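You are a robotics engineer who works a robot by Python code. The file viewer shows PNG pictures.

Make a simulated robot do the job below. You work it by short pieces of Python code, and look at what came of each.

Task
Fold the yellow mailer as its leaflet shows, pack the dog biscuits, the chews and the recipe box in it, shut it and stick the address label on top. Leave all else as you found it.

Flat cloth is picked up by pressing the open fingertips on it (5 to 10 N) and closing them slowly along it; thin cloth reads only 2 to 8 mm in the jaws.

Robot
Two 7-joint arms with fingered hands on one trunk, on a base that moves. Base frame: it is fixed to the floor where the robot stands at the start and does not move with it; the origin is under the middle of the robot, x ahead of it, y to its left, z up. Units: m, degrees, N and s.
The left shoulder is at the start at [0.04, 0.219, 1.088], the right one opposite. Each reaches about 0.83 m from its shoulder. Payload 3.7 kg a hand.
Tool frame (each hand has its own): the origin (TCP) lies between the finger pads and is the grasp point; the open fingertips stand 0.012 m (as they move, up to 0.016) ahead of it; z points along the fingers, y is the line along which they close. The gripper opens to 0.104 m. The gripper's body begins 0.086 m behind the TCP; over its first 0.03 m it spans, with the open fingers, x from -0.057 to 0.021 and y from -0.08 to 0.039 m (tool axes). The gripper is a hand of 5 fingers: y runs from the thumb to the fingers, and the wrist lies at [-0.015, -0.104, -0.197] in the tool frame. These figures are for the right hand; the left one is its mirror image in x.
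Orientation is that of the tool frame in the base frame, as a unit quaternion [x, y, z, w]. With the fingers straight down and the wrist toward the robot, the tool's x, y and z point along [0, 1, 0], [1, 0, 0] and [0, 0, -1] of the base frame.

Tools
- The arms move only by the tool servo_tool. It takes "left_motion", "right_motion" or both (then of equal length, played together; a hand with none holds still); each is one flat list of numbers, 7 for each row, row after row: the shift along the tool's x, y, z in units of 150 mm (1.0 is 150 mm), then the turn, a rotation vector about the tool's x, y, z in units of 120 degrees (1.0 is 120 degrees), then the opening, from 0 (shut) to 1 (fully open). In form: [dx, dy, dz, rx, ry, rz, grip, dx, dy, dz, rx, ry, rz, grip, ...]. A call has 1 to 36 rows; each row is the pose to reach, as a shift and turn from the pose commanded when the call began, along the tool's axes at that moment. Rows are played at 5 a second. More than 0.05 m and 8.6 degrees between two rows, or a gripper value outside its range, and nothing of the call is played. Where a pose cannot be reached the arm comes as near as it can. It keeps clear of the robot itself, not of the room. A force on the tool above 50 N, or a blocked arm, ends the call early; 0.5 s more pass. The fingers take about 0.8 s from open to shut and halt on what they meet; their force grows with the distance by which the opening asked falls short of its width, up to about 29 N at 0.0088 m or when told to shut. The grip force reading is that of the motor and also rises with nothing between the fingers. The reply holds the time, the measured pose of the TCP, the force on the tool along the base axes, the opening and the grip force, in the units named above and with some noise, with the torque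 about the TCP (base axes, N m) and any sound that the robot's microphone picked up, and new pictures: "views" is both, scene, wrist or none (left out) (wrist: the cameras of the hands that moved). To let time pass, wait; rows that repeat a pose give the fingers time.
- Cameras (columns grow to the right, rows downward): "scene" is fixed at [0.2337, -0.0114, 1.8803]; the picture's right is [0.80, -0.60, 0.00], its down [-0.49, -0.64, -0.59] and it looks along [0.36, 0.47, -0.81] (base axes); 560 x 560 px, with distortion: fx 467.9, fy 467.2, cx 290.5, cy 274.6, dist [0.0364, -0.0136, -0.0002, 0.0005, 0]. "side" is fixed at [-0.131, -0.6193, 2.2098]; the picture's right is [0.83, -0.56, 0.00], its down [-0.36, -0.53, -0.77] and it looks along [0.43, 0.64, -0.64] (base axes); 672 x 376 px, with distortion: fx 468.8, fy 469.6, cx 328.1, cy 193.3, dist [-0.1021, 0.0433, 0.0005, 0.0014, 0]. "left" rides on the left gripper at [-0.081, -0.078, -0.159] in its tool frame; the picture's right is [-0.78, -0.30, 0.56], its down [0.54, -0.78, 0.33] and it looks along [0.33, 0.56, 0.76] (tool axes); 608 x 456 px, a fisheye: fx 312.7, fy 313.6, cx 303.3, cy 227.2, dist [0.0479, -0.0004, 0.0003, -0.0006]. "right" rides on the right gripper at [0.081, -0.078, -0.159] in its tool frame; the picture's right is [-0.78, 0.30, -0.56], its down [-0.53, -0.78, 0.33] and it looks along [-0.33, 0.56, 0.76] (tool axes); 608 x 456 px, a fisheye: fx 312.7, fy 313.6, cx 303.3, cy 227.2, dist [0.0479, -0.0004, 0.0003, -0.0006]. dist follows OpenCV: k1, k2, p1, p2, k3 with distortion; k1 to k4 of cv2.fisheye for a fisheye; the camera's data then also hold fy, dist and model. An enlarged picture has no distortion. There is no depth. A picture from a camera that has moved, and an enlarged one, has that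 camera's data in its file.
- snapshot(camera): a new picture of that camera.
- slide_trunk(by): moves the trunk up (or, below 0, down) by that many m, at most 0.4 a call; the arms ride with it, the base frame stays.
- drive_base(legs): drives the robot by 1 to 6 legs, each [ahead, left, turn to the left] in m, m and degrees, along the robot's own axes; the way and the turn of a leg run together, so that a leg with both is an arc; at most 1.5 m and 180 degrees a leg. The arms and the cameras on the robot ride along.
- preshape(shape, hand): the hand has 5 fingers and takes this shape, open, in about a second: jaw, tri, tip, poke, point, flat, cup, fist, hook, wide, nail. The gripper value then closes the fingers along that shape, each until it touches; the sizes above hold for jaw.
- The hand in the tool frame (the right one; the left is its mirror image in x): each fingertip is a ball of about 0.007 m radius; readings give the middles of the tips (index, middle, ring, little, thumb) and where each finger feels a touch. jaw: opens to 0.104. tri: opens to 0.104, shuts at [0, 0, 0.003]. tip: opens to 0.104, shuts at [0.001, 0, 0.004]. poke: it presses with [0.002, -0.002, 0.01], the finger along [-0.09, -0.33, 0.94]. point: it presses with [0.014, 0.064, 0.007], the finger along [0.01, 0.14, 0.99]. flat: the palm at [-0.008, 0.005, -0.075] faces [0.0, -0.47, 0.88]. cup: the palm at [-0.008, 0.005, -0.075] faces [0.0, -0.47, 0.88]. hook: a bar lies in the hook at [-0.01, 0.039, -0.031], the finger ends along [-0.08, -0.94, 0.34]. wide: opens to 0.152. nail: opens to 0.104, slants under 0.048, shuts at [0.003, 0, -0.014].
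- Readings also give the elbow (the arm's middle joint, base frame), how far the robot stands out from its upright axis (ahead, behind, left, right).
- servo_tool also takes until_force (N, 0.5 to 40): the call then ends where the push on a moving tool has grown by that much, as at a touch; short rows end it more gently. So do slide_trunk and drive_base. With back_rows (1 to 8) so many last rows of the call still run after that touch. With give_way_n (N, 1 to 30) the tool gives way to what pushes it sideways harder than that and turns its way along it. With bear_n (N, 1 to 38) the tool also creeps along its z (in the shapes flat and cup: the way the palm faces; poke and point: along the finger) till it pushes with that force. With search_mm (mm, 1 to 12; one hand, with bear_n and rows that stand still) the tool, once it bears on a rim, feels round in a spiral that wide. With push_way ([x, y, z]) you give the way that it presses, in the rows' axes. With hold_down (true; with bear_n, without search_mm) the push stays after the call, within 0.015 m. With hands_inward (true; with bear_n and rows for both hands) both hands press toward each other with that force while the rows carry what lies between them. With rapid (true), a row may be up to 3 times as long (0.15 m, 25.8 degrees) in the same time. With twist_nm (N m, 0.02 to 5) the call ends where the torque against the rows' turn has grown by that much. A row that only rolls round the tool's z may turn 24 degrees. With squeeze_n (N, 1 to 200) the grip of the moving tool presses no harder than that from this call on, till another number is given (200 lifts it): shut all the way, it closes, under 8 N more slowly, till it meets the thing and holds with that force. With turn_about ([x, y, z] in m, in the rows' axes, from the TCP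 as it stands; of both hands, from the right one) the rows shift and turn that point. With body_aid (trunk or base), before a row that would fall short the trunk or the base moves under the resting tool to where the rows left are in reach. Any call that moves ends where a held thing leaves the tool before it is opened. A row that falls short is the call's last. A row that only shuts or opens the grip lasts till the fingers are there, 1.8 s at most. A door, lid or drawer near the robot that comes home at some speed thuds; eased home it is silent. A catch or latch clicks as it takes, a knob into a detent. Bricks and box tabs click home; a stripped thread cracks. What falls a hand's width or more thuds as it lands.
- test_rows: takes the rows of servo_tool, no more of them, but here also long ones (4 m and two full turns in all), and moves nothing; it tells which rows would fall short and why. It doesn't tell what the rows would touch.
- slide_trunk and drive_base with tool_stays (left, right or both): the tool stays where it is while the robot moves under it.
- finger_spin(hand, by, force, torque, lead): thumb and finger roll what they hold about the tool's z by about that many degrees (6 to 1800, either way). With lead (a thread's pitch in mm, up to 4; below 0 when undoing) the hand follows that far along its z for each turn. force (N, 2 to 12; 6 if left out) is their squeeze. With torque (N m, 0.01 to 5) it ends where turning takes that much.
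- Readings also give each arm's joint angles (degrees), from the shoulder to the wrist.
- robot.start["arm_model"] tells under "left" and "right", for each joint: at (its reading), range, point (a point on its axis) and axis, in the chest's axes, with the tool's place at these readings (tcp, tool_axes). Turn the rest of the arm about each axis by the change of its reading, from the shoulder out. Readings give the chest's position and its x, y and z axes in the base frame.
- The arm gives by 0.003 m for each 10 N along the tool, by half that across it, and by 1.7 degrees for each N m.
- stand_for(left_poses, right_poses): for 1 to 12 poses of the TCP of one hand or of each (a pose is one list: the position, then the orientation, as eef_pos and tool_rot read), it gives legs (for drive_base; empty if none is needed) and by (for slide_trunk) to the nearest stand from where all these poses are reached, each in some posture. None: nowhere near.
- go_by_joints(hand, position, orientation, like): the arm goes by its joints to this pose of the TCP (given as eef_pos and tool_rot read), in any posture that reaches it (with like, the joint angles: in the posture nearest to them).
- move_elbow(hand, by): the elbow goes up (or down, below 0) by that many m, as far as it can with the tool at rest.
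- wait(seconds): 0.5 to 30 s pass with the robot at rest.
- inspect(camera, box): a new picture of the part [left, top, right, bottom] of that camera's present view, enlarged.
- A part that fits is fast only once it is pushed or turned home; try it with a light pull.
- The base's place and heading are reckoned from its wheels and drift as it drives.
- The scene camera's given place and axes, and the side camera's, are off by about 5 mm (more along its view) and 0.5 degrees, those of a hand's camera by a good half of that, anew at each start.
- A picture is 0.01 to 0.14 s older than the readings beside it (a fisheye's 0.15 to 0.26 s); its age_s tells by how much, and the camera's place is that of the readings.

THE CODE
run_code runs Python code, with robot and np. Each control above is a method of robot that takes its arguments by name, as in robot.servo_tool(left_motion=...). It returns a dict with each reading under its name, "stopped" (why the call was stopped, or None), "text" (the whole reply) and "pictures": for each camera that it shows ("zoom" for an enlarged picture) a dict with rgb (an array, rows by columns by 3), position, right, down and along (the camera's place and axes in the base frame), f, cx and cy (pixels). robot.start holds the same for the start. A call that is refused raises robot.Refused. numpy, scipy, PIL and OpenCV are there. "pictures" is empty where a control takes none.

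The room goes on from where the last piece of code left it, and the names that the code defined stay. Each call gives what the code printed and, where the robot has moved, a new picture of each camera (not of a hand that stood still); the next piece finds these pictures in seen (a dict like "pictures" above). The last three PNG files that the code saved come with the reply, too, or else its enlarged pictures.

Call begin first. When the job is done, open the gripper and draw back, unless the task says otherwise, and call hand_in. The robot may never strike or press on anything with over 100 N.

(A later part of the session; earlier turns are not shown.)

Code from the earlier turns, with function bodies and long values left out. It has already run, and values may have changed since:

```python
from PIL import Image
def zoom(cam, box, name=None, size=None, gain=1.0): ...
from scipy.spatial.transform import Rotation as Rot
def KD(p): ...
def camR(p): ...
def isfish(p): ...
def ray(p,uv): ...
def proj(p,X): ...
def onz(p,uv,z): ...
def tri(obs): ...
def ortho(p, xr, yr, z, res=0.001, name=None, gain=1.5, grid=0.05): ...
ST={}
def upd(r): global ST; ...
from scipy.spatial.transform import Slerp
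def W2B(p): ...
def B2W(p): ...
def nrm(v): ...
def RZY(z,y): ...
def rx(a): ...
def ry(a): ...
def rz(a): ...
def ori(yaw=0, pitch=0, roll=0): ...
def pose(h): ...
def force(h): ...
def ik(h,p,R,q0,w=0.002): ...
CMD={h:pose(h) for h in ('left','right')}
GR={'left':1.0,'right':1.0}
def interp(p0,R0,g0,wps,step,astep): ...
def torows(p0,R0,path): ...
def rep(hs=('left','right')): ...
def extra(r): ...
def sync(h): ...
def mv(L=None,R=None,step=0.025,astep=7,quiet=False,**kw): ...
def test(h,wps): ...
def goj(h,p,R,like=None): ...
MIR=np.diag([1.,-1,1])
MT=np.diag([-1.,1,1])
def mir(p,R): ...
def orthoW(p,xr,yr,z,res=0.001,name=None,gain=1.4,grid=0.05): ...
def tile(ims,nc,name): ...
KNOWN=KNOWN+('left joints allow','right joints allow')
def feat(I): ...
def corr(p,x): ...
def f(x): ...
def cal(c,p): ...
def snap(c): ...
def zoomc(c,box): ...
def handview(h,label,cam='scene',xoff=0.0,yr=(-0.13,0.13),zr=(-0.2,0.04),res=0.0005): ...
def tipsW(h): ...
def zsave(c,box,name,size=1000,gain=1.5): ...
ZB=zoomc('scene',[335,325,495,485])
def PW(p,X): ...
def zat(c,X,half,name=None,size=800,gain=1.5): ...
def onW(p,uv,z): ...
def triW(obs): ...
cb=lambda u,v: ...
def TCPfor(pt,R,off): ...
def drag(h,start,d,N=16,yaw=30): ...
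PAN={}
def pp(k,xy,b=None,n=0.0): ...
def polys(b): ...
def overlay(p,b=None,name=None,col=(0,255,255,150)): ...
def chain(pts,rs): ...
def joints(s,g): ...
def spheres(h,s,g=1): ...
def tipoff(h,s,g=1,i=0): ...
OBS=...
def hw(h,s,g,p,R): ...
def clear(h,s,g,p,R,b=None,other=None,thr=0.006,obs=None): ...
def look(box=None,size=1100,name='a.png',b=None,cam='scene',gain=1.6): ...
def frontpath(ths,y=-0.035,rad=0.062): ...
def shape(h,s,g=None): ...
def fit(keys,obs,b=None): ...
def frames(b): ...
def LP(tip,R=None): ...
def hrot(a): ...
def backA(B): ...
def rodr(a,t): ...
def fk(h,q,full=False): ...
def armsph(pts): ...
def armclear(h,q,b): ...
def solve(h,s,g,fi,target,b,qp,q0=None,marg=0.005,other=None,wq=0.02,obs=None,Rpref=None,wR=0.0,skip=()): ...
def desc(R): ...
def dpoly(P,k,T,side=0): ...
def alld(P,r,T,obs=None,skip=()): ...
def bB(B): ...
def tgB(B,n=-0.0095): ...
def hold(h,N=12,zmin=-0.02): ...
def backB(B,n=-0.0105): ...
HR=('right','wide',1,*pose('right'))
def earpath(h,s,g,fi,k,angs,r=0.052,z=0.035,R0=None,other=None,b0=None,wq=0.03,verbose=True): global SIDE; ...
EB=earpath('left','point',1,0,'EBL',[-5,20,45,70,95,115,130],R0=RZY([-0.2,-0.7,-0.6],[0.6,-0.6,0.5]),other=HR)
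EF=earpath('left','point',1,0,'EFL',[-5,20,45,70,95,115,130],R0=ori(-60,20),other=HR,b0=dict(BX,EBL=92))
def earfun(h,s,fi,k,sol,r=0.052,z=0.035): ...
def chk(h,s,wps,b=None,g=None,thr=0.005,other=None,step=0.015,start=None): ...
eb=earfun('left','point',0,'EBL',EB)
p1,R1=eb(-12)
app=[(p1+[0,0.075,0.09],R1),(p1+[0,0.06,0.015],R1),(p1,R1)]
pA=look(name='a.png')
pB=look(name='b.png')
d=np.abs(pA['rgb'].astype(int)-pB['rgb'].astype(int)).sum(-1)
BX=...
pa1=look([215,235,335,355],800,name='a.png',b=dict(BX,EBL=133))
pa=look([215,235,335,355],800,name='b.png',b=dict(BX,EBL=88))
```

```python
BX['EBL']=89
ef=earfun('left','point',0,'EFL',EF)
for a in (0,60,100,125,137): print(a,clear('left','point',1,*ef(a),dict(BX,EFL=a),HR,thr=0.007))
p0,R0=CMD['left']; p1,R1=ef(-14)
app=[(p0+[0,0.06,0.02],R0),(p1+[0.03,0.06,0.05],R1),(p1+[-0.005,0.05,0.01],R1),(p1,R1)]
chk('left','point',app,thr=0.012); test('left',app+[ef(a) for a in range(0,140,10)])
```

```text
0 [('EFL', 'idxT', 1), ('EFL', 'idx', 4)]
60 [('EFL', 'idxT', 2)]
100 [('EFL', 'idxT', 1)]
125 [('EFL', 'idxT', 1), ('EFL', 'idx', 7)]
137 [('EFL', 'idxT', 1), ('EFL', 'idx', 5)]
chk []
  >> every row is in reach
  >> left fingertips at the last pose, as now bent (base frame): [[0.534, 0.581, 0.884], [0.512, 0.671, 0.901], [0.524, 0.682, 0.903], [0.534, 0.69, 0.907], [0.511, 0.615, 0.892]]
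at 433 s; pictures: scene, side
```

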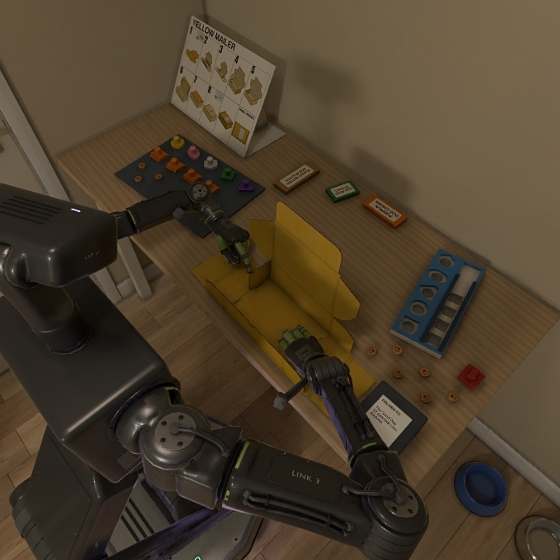

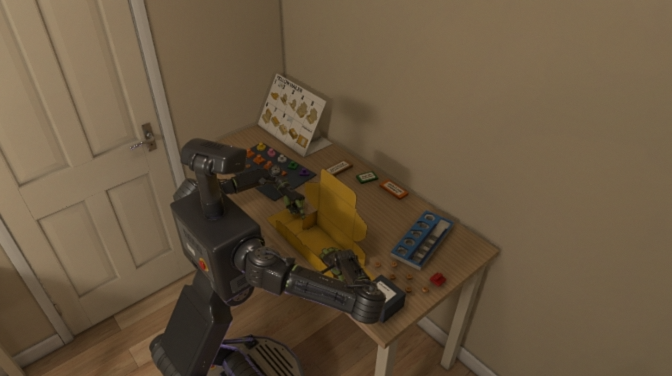

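```python
KN0=KNOWN
def quiet_touch(h): 
    global KNOWN
def extra(r):
    for l in r['text'].split('\n'):
        if any(l.startswith(h+'_touch') for h in MUTE): continue
        if not l.startswith(KNOWN) or 'touch' in l: print('  >>',l)
MUTE=['right']
mv(L=app,step=0.012)
mv(L=[ef(a) for a in range(0,131,10)]+[ef(134),(None,None,None,3)],step=0.006)
pa1=look([195,235,315,355],800,name='a.png',b=dict(BX,EFL=131))
mv(L=[ef(a) for a in range(130,59,-10)],step=0.008)
pa=look([195,235,315,355],800,name='b.png',b=dict(BX,EFL=88))
```

```text
L p [-0.168   0.2236  0.0149] F [0.3 0.2 0.2] w 0.0002 gf 0.1 q [  0  85 -36 125 125 -21 -73]
  >> left_touch: [[-0.0186, 0.0677, 0.0058], -, -, -, -]
  L p [-0.1014  0.1369  0.0046] F [0.6 1.1 0. ] w 0.0959 gf 0.1 q [ 16  60 -42 114 107 -31 -60]
  L p [-0.1083  0.2019  0.0108] F [0.  0.1 0.6] w 0.0959 gf 0.1 q [ 10  71 -38 116 113 -28 -64]
at 449 s; pictures: scene, left, side, a.png, b.png
```

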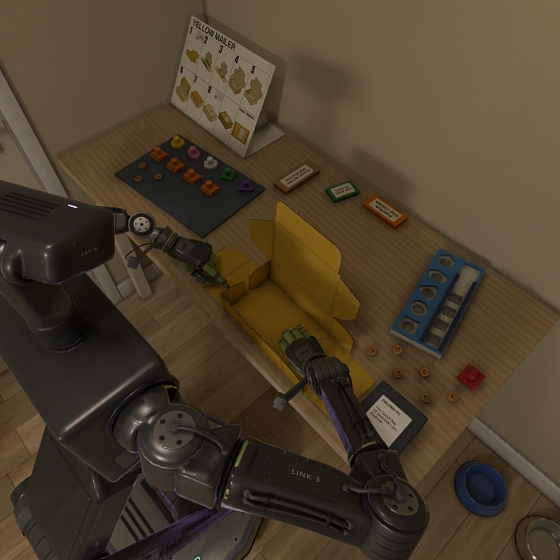

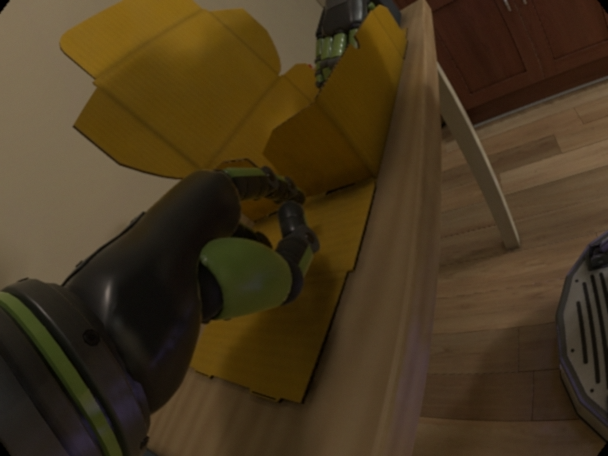

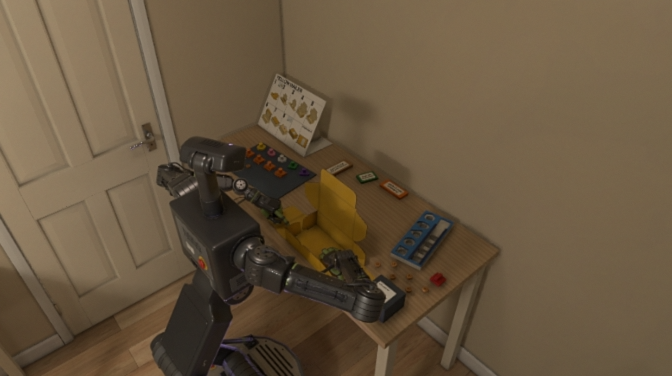

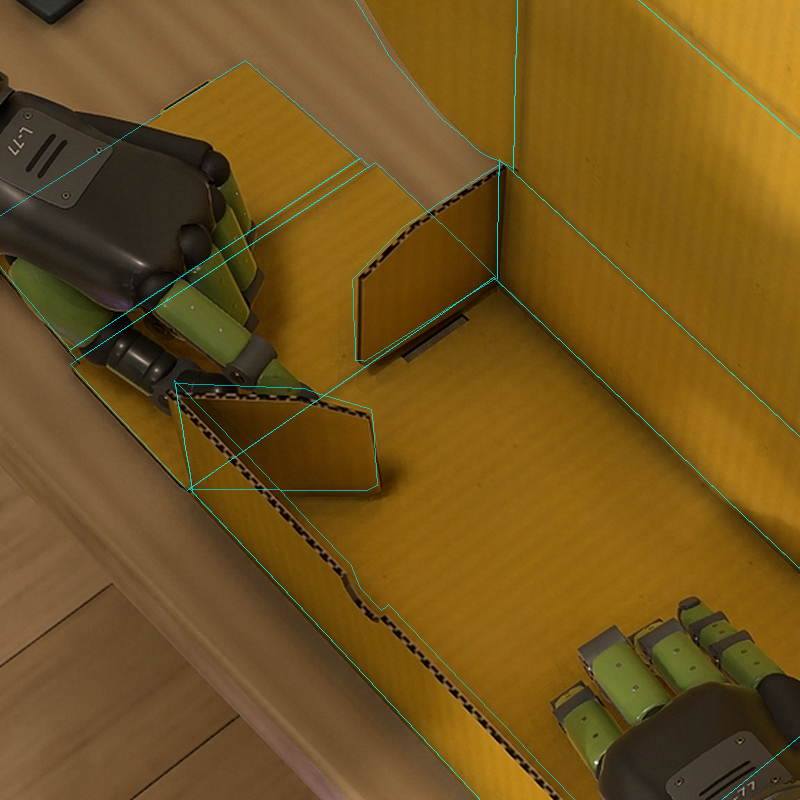

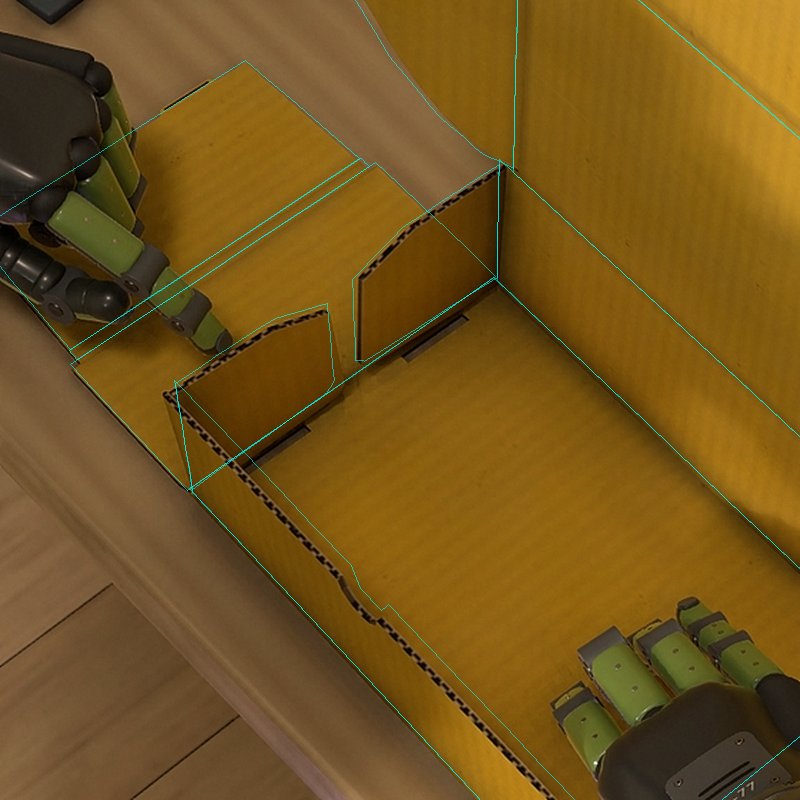

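```python
BX.update(EFL=90,F=86.5,B=86.5)
p0,R0=CMD['left']
mv(L=[(p0+[0,0.05,0.03],R0),([-0.1,0.33,0.14],ori(-50,10))],step=0.02)
MUTE=[]
p=CMD['right'][0]
mv(R=[(p+[0,0,0.015],None)],step=0.004,quiet=True); mv(R=[(p+[0,0,0.12],None),([-0.12,-0.16,0.16],ori(45,0))],step=0.02)
shape('right','jaw',0.35)
r=upd(robot.drive_base(legs=[[-0.09,0.02,0]])); sync('left'); sync('right'); rep(); print(B2W(ST['chest position']))
pa=look(name='a.png'); pb=zsave('right',[150,230,420,456],'b.png',900); pc=look([250,0,608,400],800,'c.png',cam='left')
```

```text
L p [-0.1004  0.3275  0.1398] F [0.6 0.8 0.3] w 0.0959 gf 0.1 q [  7 106 -24 120 135 -31 -54]
  R p [-0.1198 -0.1607  0.1583] F [-0.4  1.1 -1.2] w 0.1516 gf 0.0 q [ 98  72 -96 138  77 -56  28]
  L p [-0.191   0.347   0.1394] F [-0.2  0.5  0.5] w 0.0959 gf 0.1 q [  8 105 -24 120 134 -32 -52]
  R p [-0.2106 -0.14    0.1589] F [ 0.8 -0.1  1. ] w 0.0367 gf 0.1 q [ 98  72 -96 138  77 -56  27]
[-0.5684  0.0249  0.3422]
at 462 s; pictures: scene, right, left, side, a.png, b.png, c.png
```

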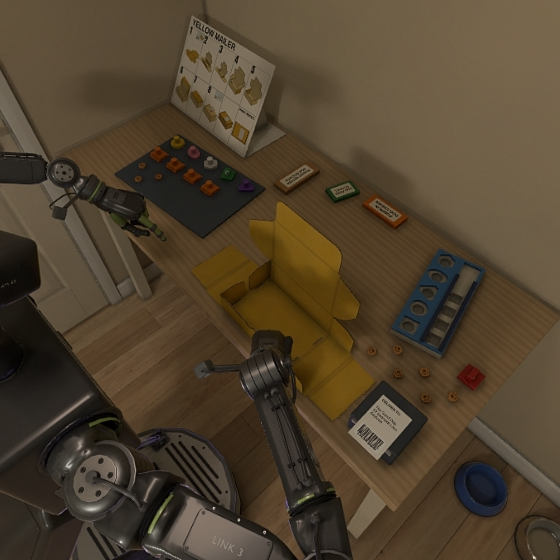

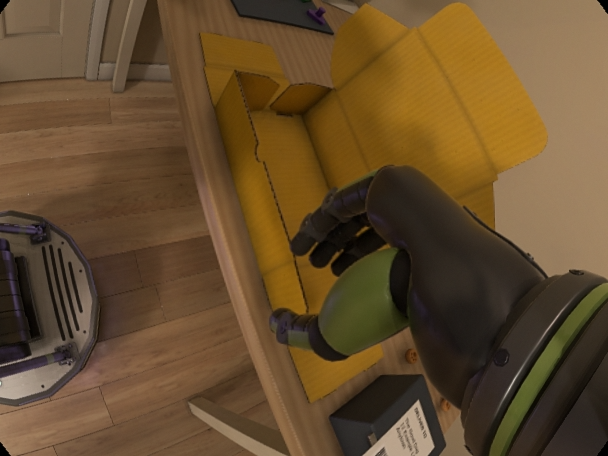

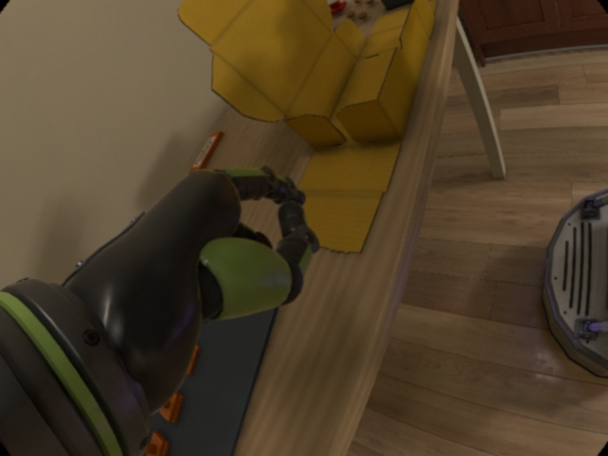

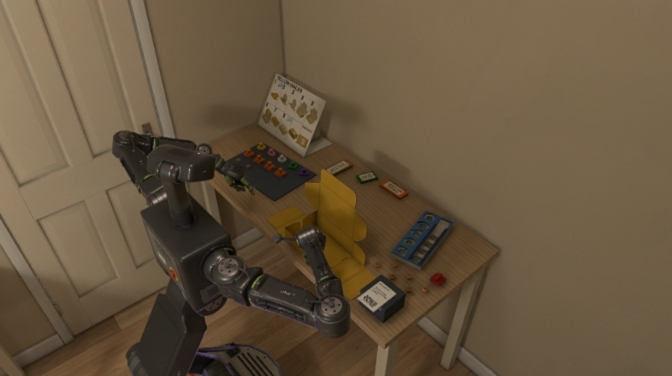

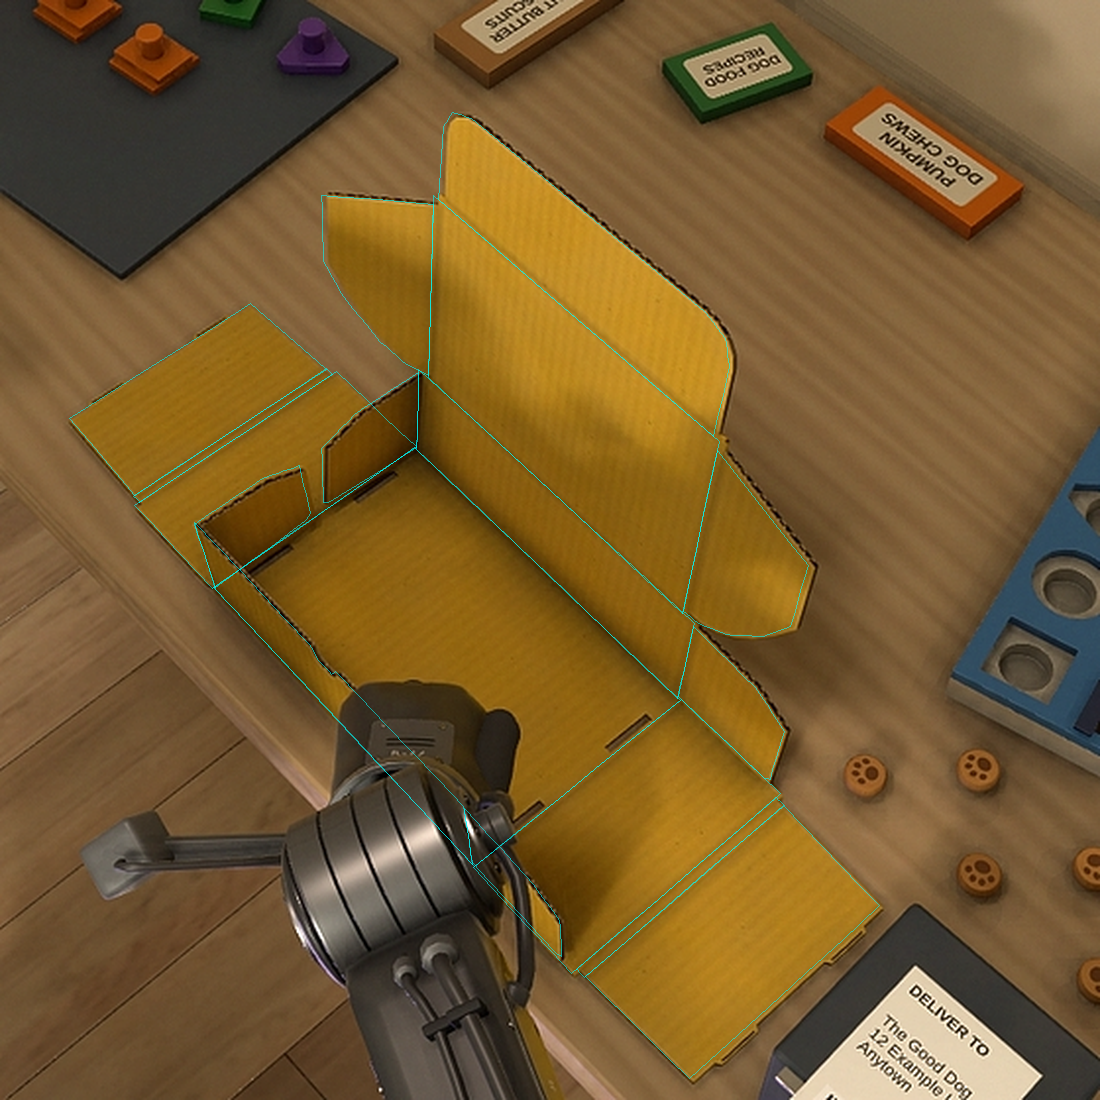

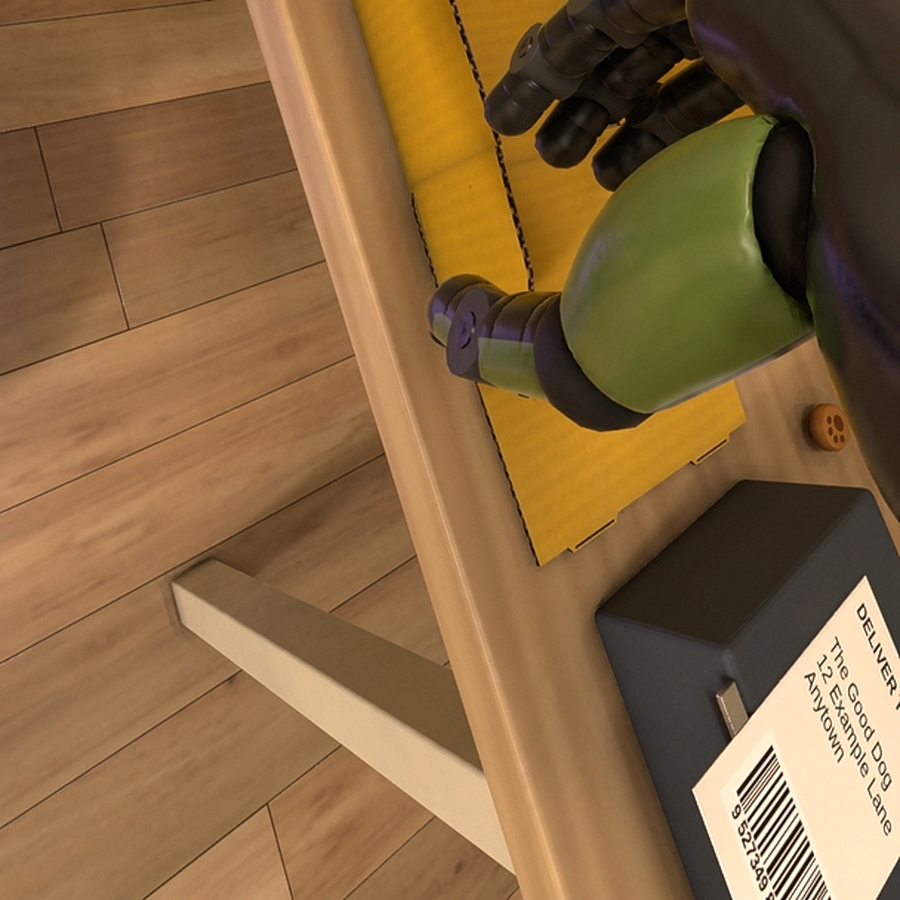

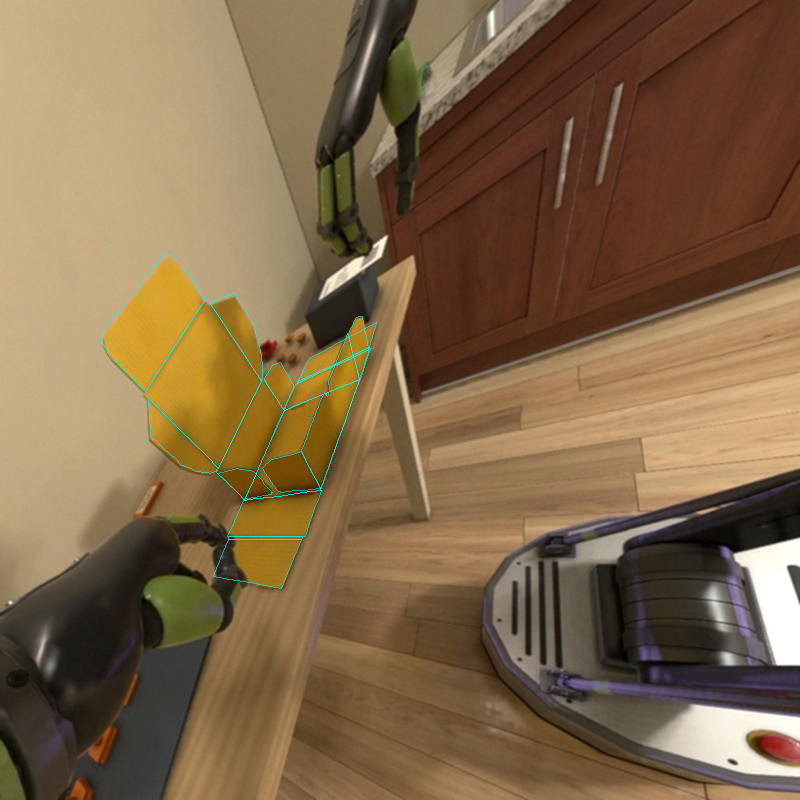

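```python
zb=lambda u,v:(u*0.56,v*0.56)
print('label nl',triW([(pb,(693,791)),(ZB,zb(82,672))])); print('label fl',triW([(pb,(865,576)),(ZB,zb(304,436))]))
print('disp fl top',triW([(pb,(866,490)),(ZB,zb(304,348))]),'disp bottom',onW(pb,[(596,612),(742,480)],0))
gp=pp('F',(-0.077-0.05,-0.025)); Rg=ori(BX['yaw'],0)
mv(R=[(gp+[0,0,0.09],Rg,0.35),(gp,Rg,0.35)],step=0.02)
mv(R=[(None,None,0.1,3),(None,None,0,1),(None,None,0,3)],squeeze_n=15)
mv(R=[(gp+[-0.069,0.045,0.001],ori(0,0))],step=0.005)
mv(R=[(None,None,0.12,3),(None,None,0.35,3)],squeeze_n=200)
p=CMD['right'][0]; mv(R=[(p+[0,0,0.07],None),([-0.2,-0.28,0.17],ori(45,0))],step=0.025)
BX.update(x=-0.130,y=0.037,yaw=0)
SB=[165,185,415,435]
pa=look(name='a.png')
```

```text
label nl (array([-0.1555, -0.3333,  0.0737]), array([0.001, 0.001]))
label fl (array([-0.0411, -0.3303,  0.0736]), array([0.0011, 0.0011]))
disp fl top (array([-0.0149, -0.3089,  0.0694]), array([0.001, 0.001])) disp bottom [[-0.1201 -0.3109  0.    ]
 [-0.0142 -0.3081  0.    ]]
  R p [-0.1421 -0.0314  0.0522] F [0.2 0.1 0.4] w 0.0367 gf 0.1 q [  86   30 -104  122   42  -85  103]
  >> right_touch: [[0.0054, -0.0001, 0.0054], [-0.0112, -0.0013, 0.0041], [-0.028, -0.0022, 0.0008], [-0.0418, -0.0034, -0.012], [0.0004, -0.0029, 0.0029]]
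  R p [-0.1422 -0.0313  0.0524] F [0.4 0.6 0.1] w 0.0001 gf 14.9 q [  86   30 -104  122   42  -84  103]
  >> right_touch: [[0.0098, -0.0011, 0.004], [-0.0108, -0.0025, 0.0028], [-0.0273, -0.0033, 0.0005], -, [-0.0002, -0.0035, 0.0034]]
  R p [-0.212   0.0169  0.0531] F [ 0.9 -0.3  0.1] w 0.0001 gf 14.6 q [  83   18 -104  129   41  -98  114]
  R p [-0.2118  0.0168  0.0531] F [ 0.3  0.1 -0.4] w 0.0331 gf 0.0 q [  83   18 -104  129   41  -98  114]
  >> right hand out of reach, approached as far as the arm can: row 9 (row 9: joint 4 at its end (1 is at the shoulder); short by 0.025 m and 4.0 degrees)
  R p [-0.2057 -0.1074  0.1419] F [-0.3  0.6  0.3] w 0.0332 gf 0.1 q [ 94  56 -95 144  54 -76  75]
at 478 s; pictures: scene, right, side, a.png
```

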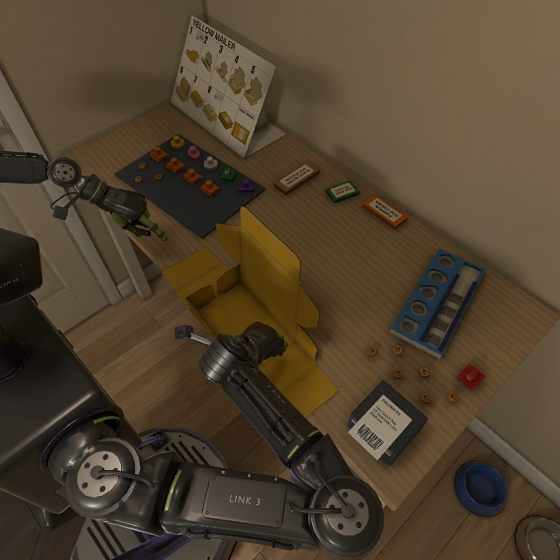

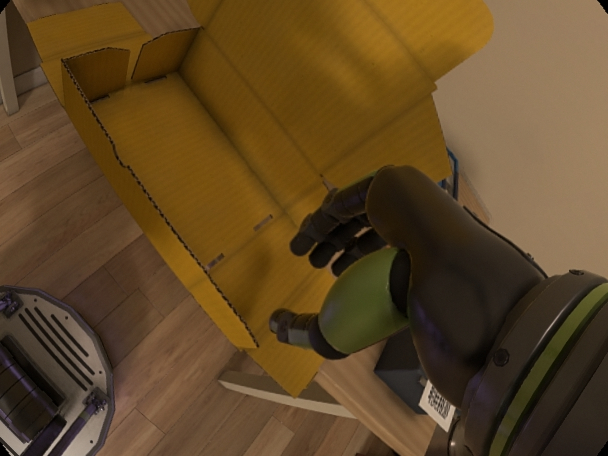

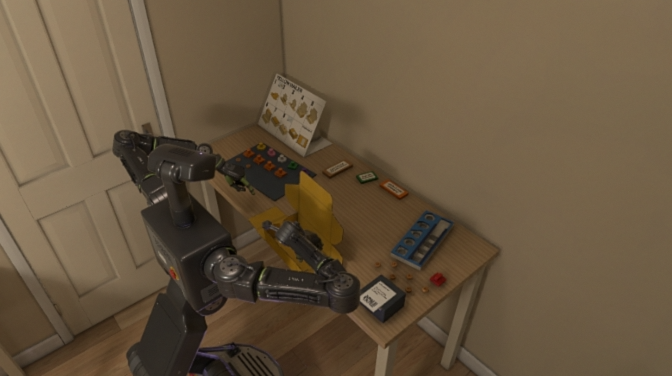

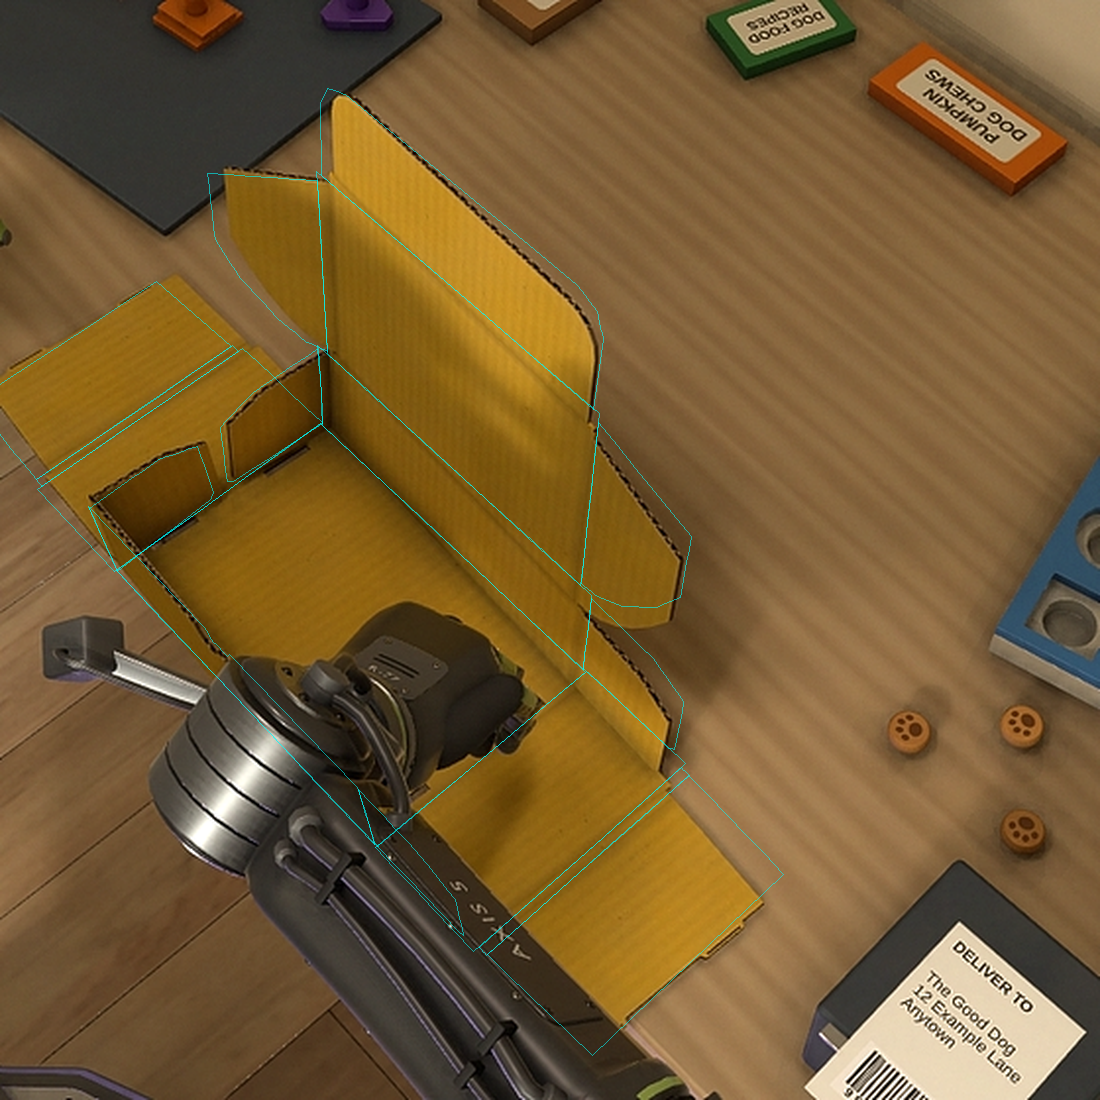

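```python
def mv(L=None,R=None,step=0.025,astep=7,quiet=False,**kw):
    W={h:w for h,w in (('left',L),('right',R)) if w is not None}
    for h in W:
        p,Rm=pose(h)
        if np.linalg.norm(force(h))<2.0 and (np.linalg.norm(p-CMD[h][0])>0.002 or np.degrees(Rot.from_matrix(Rm.T@CMD[h][1]).magnitude())>1.0): sync(h)
    paths={h:interp(*CMD[h],GR[h],w,step,astep) for h,w in W.items()}
    n=max(len(p) for p in paths.values())
    for h in paths: paths[h]+= [paths[h][-1]]*(n-len(paths[h]))
    for i in range(0,n,36):
        a={h+'_motion':torows(*CMD[h],paths[h][i:i+36]) for h in paths}
        r=upd(robot.servo_tool(**a,**kw))
        extra(r); short='out of reach' in r['text']
        for h in paths:
            l=paths[h][i:i+36][-1]; CMD[h]=(l[0],l[1]); GR[h]=l[2]
            if r['stopped'] or short or 'bear_n' in kw or 'give_way_n' in kw: sync(h)
        if short: rep(list(W)); raise RuntimeError('fell short')
        if r['stopped']:
            if 'until_force' not in kw: rep(list(W)); raise RuntimeError('stopped')
            break
    if not quiet: rep(list(W))
    return r
OBS['disp']=([-0.158,-0.45,0],[-0.008,-0.305,0.074])
pr=snap('right')
BX=fit(['x','y','yaw','B','F'],[(pa,'IR',(.0705,-.2765),(764,902)),(pa,'IL',(.0705,.2765),(177,275)),(pa,'OL',(.078,.196),(260,347)),(pa,'Lid',(.304,.107),(331,175)),(pa,'DR',(.274,-.174),(682,561)),(pa,'F',(-.153,.1155),(90,497)),(pa,'EBR',(.135,-.1875),(671,724)),(pr,'IR',(-.0705,-.2765),(297,397))])
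sync('right')
r=upd(robot.drive_base(legs=[[-0.05,0,0]])); sync('left'); sync('right'); rep()
shape('left','jaw')
def boxR(R): return rz(BX['yaw'])@R
RHL=boxR(ori(-90,0)); pHL=pp('base',(-0.008,0.036),n=0.011)
HL=('left','jaw',1,pHL,RHL); print(clear(*HL,thr=0.012))
def earpath2(h,k,sol,b0):
    out=[]
    for a,P,R,q in sol:
        Rb=rz(-(-1.8))@R; Rm=boxR(MIR@Rb@MT); out.append((a,None,Rm,None))
    return out
ebr=earfun('right','point',0,'EBR',earpath2('right','EBR',EB,BX)); efr=earfun('right','point',0,'EFR',earpath2('right','EFR',EF,BX))
for a in (-12,0,60,100,137): print(a,clear('right','point',1,*ebr(a),dict(BX,EBR=max(a,0)),HL,thr=0.012),clear('right','point',1,*efr(a),dict(BX,EFR=max(a,0),EBR=89),HL,thr=0.012))
```

```text
{'x': -0.1325, 'y': 0.0368, 'yaw': -3.4, 'B': 86.4, 'F': 86.3} res mm [0.4 0.6 1.2 1.  1.2 0.1 0.7 2.5]
  L p [-0.2418  0.3455  0.1416] F [ 1.  -0.8  0.4] w 0.0959 gf 0.0 q [  7 105 -24 120 134 -31 -53]
  R p [-0.2569 -0.1081  0.1445] F [ 0.4 -0.  -0.1] w 0.0332 gf 0.0 q [ 94  57 -95 144  54 -76  75]
[('base', 'midT', -1), ('base', 'thbT', 0), ('base', 'idxT', 0), ('table', 'midT', 2), ('base', 'ringT', 3), ('DL', 'wrist', 11)]
-12 [('disp', 'wrist', -25), ('EBR', 'thbT', 7)] []
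0 [('disp', 'wrist', -24), ('EBR', 'idxT', 2), ('EBR', 'idx', 3), ('EBR', 'thbT', 11)] [('EFR', 'idxT', 1), ('EFR', 'idx', 2)]
60 [('disp', 'wrist', -17), ('EBR', 'idxT', 1)] [('EFR', 'idxT', 1), ('EFR', 'idx', 9)]
100 [('disp', 'wrist', -15), ('EBR', 'idxT', 2), ('EBR', 'idx', 11), ('SR', 'lit', 12), ('IR', 'lit', 12)] [('EFR', 'idxT', 2), ('EFR', 'idx', 9)]
137 [('disp', 'wrist', -22), ('EBR', 'idxT', 2), ('EBR', 'idx', 5), ('OR', 'lit', 9), ('OR', 'litT', 10), ('OR', 'ring', 11), ('OR', 'ringT', 11)] [('EFR', 'idxT', 2), ('EFR', 'idx', 6), ('EFR', 'thbT', 11)]
at 481 s; pictures: scene, right, left, side
```

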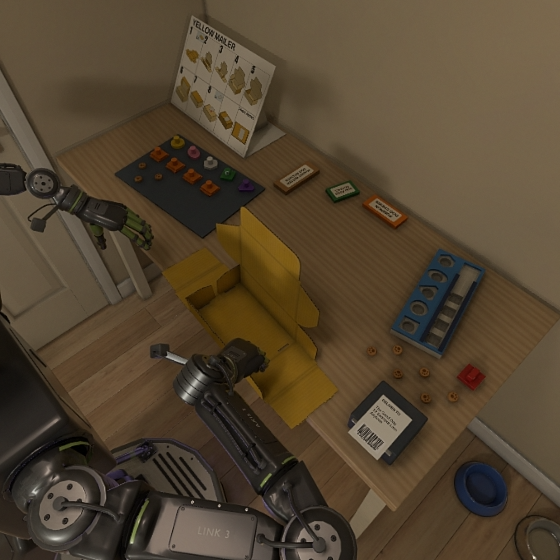

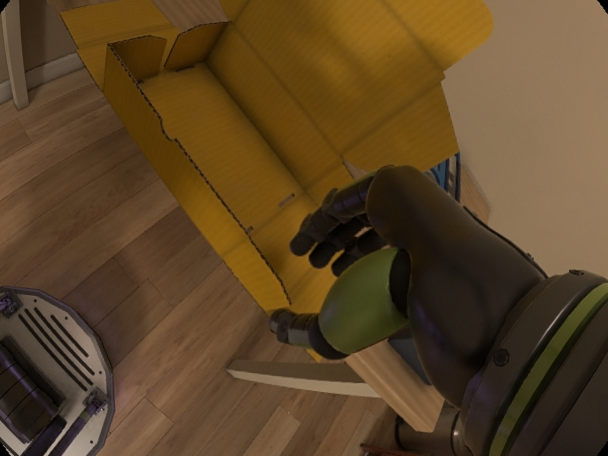

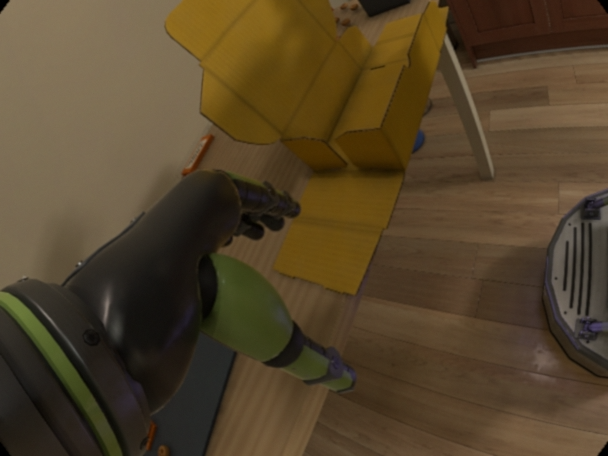

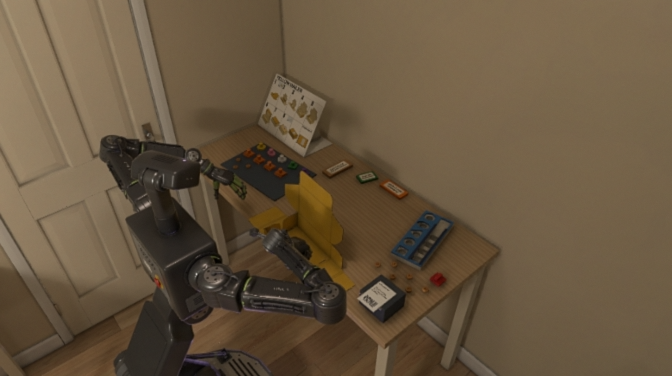

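```python
print(BX); rep()
look()
```

```text
{'F': 86.31099863182654, 'B': 86.38725511117102, 'Lid': -0.041263867126990456, 'T': -1.772267048969077, 'EFL': 90, 'EBL': 89, 'DL': 24.821784419447546, 'OL': 0.0, 'SL': 0.0, 'IL': 0.0, 'EFR': 0.0, 'EBR': 0.0, 'DR': 0.7552090160905867, 'OR': 0.0, 'SR': 0.0, 'IR': 0.0, 'x': -0.13252835440481237, 'y': 0.036775399462185096, 'yaw': -3.3876075279783397}
  L p [-0.2404  0.3461  0.1393] F [0.5 0.8 0.2] w 0.1015 gf 0.1 q [  7 105 -24 120 134 -31 -53]
  R p [-0.2552 -0.108   0.1428] F [ 0.9 -0.4 -0.1] w 0.0332 gf 0.0 q [ 94  57 -95 144  54 -76  75]
at 481 s; pictures: a.png
```

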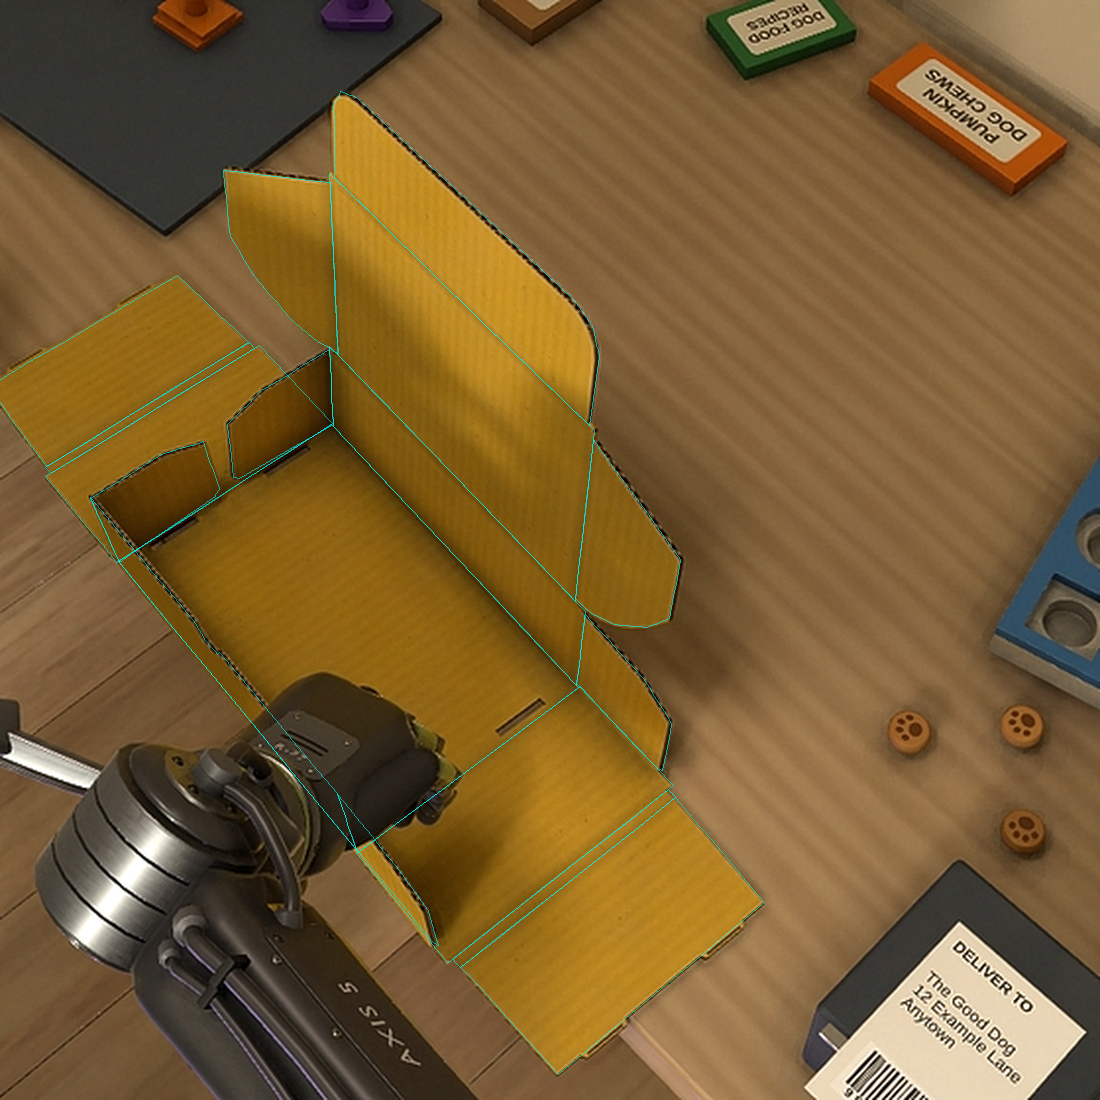

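```python
print(OBS); print(HL); print(PAN)
for x in EB: print(x[0],x[1],x[3].round(),desc(x[2]))
for x in EF: print(x[0],x[1],x[3].round(),desc(x[2]))
print(ST.keys())
```

```text
{'table': ([-0.181, -0.49, -0.11], [0.48, 1.0, 0.0]), 'disp': ([-0.158, -0.45, 0], [-0.008, -0.305, 0.074]), 'puz': ([0.125, -0.36, 0], [0.47, -0.16, 0.04]), 'treat': ([0.034, -0.44, 0], [0.11, -0.222, 0.016]), 'mat': ([-0.07, 0.34, 0], [0.24, 0.78, 0.006]), 'pieces': ([0.0, 0.39, 0], [0.22, 0.78, 0.045]), 'wall': ([0.49, -1, -1], [1, 2, 2])}
('left', 'jaw', 1, array([-0.1384,  0.0732,  0.013 ]), array([[ 0.9983, -0.0591,  0.    ],
       [-0.0591, -0.9983,  0.    ],
       [ 0.    ,  0.    , -1.    ]]))
{'base': (None, None, None, [(-0.077, -0.1175), (0.077, -0.1175), (0.077, 0.1175), (-0.077, 0.1175)]), 'F': ('base', (-0.077, 0), (0, 1, 0), [(-0.077, -0.1155), (-0.077, 0.1155), (-0.153, 0.1155), (-0.153, 0.011), (-0.143, 0.006), (-0.143, -0.006), (-0.153, -0.011), (-0.153, -0.1155)]), 'B': ('base', (0.077, 0), (0, -1, 0), [(0.077, -0.1155), (0.077, 0.1155), (0.154, 0.1155), (0.154, -0.1155)]), 'Lid': ('B', (0.154, 0), (0, -1, 0), [(0.154, -0.107), (0.154, 0.107), (0.304, 0.107), (0.304, -0.107)]), 'T': ('Lid', (0.304, 0), (0, -1, 0), [(0.304, -0.103), (0.304, 0.103), (0.355, 0.103), (0.369, 0.097), (0.375, 0.083), (0.375, -0.083), (0.369, -0.097), (0.355, -0.103)]), 'EFL': ('F', (0, 0.1155), (1, 0, 0), [(-0.079, 0.1155), (-0.079, 0.1835), (-0.083, 0.1875), (-0.135, 0.1875), (-0.148, 0.163), (-0.151, 0.1155)]), 'EBL': ('B', (0, 0.1155), (1, 0, 0), [(0.079, 0.1155), (0.079, 0.1835), (0.083, 0.1875), (0.135, 0.1875), (0.148, 0.163), (0.151, 0.1155)]), 'DL': ('Lid', (0, 0.107), (1, 0, 0), [(0.156, 0.107), (0.158, 0.12), (0.17, 0.138), (0.195, 0.16), (0.221, 0.174), (0.274, 0.174), (0.297, 0.107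)]), 'OL': ('base', (0, 0.1175), (1, 0, 0), [(-0.078, 0.1175), (0.078, 0.1175), (0.078, 0.196), (-0.078, 0.196)]), 'SL': ('OL', (0, 0.196), (1, 0, 0), [(-0.0745, 0.196), (0.0745, 0.196), (0.0745, 0.202), (-0.0745, 0.202)]), 'IL': ('SL', (0, 0.202), (1, 0, 0), [(-0.074, 0.202), (0.074, 0.202), (0.0705, 0.2765), (-0.0705, 0.2765)]), 'EFR': ('F', (0, -0.1155), (-1, 0, 0), [(-0.079, -0.1155), (-0.079, -0.1835), (-0.083, -0.1875), (-0.135, -0.1875), (-0.148, -0.163), (-0.151, -0.1155)]), 'EBR': ('B', (0, -0.1155), (-1, 0, 0), [(0.079, -0.1155), (0.079, -0.1835), (0.083, -0.1875), (0.135, -0.1875), (0.148, -0.163), (0.151, -0.1155)]), 'DR': ('Lid', (0, -0.107), (-1, 0, 0), [(0.156, -0.107), (0.158, -0.12), (0.17, -0.138), (0.195, -0.16), (0.221, -0.174), (0.274, -0.174), (0.297, -0.107)]), 'OR': ('base', (0, -0.1175), (-1, 0, 0), [(-0.078, -0.1175), (0.078, -0.1175), (0.078, -0.196), (-0.078, -0.196)]), 'SR': ('OR', (0, -0.196), (-1, 0, 0), [(-0.0745, -0.196), (0.0745, -0.196), (0.0745, -0.202), (-0.0745, -0.202)]), 'IR': ('SR', (0, -0.202), (-1, 0, 0), [(-0.074, -0.202), (0.074, -0.202), (0.0705, -0.2765), (-0.0705, -0.2765)])}
-5 [0.0146 0.2109 0.0038] [ 43.  44. -48.  64. 128. -70. -66.] ('axis', array([ 0.14, -0.91, -0.39]), 'z', array([-0.18, -0.56, -0.81]), 'x', array([ 0.86,  0.3 , -0.41]))
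20 [-0.0056  0.2138  0.0035] [ 42.  45. -48.  65. 129. -73. -67.] ('axis', array([ 0.07, -0.92, -0.39]), 'z', array([-0.23, -0.55, -0.8 ]), 'x', array([ 0.87,  0.25, -0.42]))
45 [-0.0233  0.2069  0.0032] [ 42.  46. -49.  67. 129. -75. -67.] ('axis', array([ 0.  , -0.92, -0.39]), 'z', array([-0.28, -0.53, -0.8 ]), 'x', array([ 0.88,  0.19, -0.43]))
70 [-0.0355  0.1913  0.0027] [ 42.  45. -50.  69. 128. -76. -67.] ('axis', array([-0.06, -0.92, -0.39]), 'z', array([-0.31, -0.51, -0.8 ]), 'x', array([ 0.9 ,  0.13, -0.43]))
95 [-0.0413  0.1693  0.0012] [ 42.  43. -51.  70. 128. -76. -67.] ('axis', array([-0.09, -0.92, -0.37]), 'z', array([-0.33, -0.52, -0.79]), 'x', array([ 0.9 ,  0.09, -0.43]))
115 [-0.0398  0.1503  0.0001] [ 42.  41. -51.  70. 128. -74. -67.] ('axis', array([-0.09, -0.93, -0.35]), 'z', array([-0.33, -0.53, -0.78]), 'x', array([ 0.9 ,  0.07, -0.43]))
130 [-0.0352  0.1369 -0.0005] [ 42.  39. -51.  70. 127. -73. -67.] ('axis', array([-0.09, -0.94, -0.34]), 'z', array([-0.32, -0.54, -0.78]), 'x', array([ 0.9 ,  0.07, -0.43]))
-5 [-0.1612  0.2234  0.0156] [ 38.  87. -75. 124. 132. -20. -77.] ('axis', array([ 0.35, -0.75, -0.56]), 'z', array([ 0.13, -0.3 , -0.94]), 'x', array([ 0.9 ,  0.44, -0.02]))
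20 [-0.1383  0.2236  0.0143] [ 39.  84. -74. 121. 132. -20. -77.] ('axis', array([ 0.38, -0.75, -0.54]), 'z', array([ 0.16, -0.31, -0.94]), 'x', array([0.9 , 0.45, 0.01]))
45 [-0.1168  0.2138  0.0122] [ 40.  80. -73. 118. 132. -20. -77.] ('axis', array([ 0.39, -0.76, -0.52]), 'z', array([ 0.19, -0.32, -0.93]), 'x', array([0.89, 0.45, 0.02]))
70 [-0.1007  0.1959  0.0097] [ 41.  76. -73. 116. 131. -20. -77.] ('axis', array([ 0.39, -0.78, -0.49]), 'z', array([ 0.2 , -0.36, -0.91]), 'x', array([0.9 , 0.44, 0.03]))
95 [-0.0928  0.1733  0.0074] [ 41.  72. -73. 114. 131. -20. -77.] ('axis', array([ 0.38, -0.81, -0.46]), 'z', array([ 0.19, -0.39, -0.9 ]), 'x', array([0.91, 0.42, 0.01]))
115 [-0.0936  0.1545  0.0058] [ 41.  69. -73. 113. 131. -20. -77.] ('axis', array([ 0.35, -0.83, -0.44]), 'z', array([ 0.18, -0.42, -0.89]), 'x', array([ 0.92,  0.39, -0.  ]))
130 [-0.0982  0.1415  0.0049] [ 41.  67. -73. 114. 131. -20. -77.] ('axis', array([ 0.33, -0.84, -0.42]), 'z', array([ 0.17, -0.44, -0.88]), 'x', array([ 0.93,  0.37, -0.01]))
dict_keys(['stopped', 'text', 'time', 'left_eef_pos', 'left_tool_rot', 'left_contact_force', 'left_ft_torque', 'left_gripper_width', 'left_gripper_force', 'left_shape', 'left_fingertips', 'left_joint angles', 'left_elbow', 'right_eef_pos', 'right_tool_rot', 'right_contact_force', 'right_ft_torque', 'right_gripper_width', 'right_gripper_force', 'right_shape', 'right_fingertips', 'right_joint angles', 'right_elbow', 'trunk travel left (down, up)', 'robot x, y, heading', 'stands out', 'chest position', 'chest axes', 'arm_model', "left joints allow a turn about the tool's z of", "right joints allow a turn about the tool's z of", 'left_mean force', 'right_mean force', 'taken', 'right_touch', 'stopped in row 18 (right hand)', 'stopped in row 4 (right hand)',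 'stopped in row 10 (right hand)', 'stopped in row 5 (right hand)', 'stopped in row 9 (right hand)', 'stopped in row 7 (right hand)', 'stopped in row 3 (right hand)', 'left_touch', 'stopped in row 8 (left hand)', 'left_still pressing with', 'right_still pressing with', 'stopped in row 6 (right hand)', 'right hand out of reach, approached as far as the arm can'])
at 481 s; pictures: none, as the robot has not moved
```

```python
R0=efr(20)[1]; print(desc(R0), desc(ebr(20)[1]))
EBr=earpath('right','point',1,0,'EBR',[-12,5,25,45,70,95,115,137],R0=R0,other=HL)
```

```text
('axis', array([ 0.45,  0.71, -0.54]), 'z', array([ 0.19,  0.29, -0.94]), 'x', array([-0.85,  0.52, -0.01])) ('axis', array([ 0.16,  0.91, -0.39]), 'z', array([-0.18,  0.57, -0.8 ]), 'x', array([-0.85,  0.33,  0.42]))
EBR -12 [-0.0697 -0.1912  0.0169] [ 56.  40. -58.  54. 119. -70. -53.] 0.8 axis [ 0.15  0.8  -0.59] z [-0.25  0.4  -0.88] x [-0.78  0.46  0.43] [('EBR', 'idxT', 2), ('EBR', 'idx', 2)]
EBR 5 [-0.0828 -0.1952  0.0185] [ 56.  41. -58.  55. 120. -72. -54.] 0.0 axis [ 0.11  0.8  -0.59] z [-0.28  0.38 -0.88] x [-0.79  0.43  0.44] [('EBR', 'idxT', 2)]
EBR 25 [-0.0984 -0.1937  0.0198] [ 56.  42. -59.  57. 120. -74. -54.] 0.0 axis [ 0.05  0.81 -0.59] z [-0.32  0.37 -0.87] x [-0.8   0.39  0.46] [('EBR', 'idxT', 2)]
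EBR 45 [-0.1117 -0.1859  0.0205] [ 55.  42. -59.  58. 121. -76. -54.] 0.0 axis [-0.    0.81 -0.58] z [-0.35  0.37 -0.86] x [-0.81  0.34  0.48] [('EBR', 'idxT', 2)]
EBR 70 [-0.1232 -0.1688  0.0205] [ 55.  41. -59.  60. 122. -77. -54.] 0.0 axis [-0.05  0.82 -0.56] z [-0.38  0.36 -0.85] x [-0.82  0.28  0.49] [('EBR', 'idxT', 2)]
EBR 95 [-0.1269 -0.1467  0.0196] [ 55.  39. -60.  60. 122. -77. -54.] 0.0 axis [-0.08  0.83 -0.55] z [-0.4   0.37 -0.84] x [-0.83  0.25  0.5 ] [('EBR', 'idxT', 2)]
EBR 115 [-0.1238 -0.1282  0.0184] [ 55.  37. -60.  60. 122. -75. -54.] 0.0 axis [-0.08  0.84 -0.53] z [-0.39  0.38 -0.84] x [-0.83  0.23  0.5 ] [('EBR', 'idxT', 2)]
EBR 137 [-0.1215 -0.108   0.0166] [ 53.  36. -59.  61. 123. -71. -48.] 0.0 axis [-0.04  0.87 -0.49] z [-0.42  0.45 -0.79] x [-0.77  0.29  0.57] [('EBR', 'idxT', 2), ('EBR', 'idx', 2)]
at 481 s; pictures: none, as the robot has not moved
```

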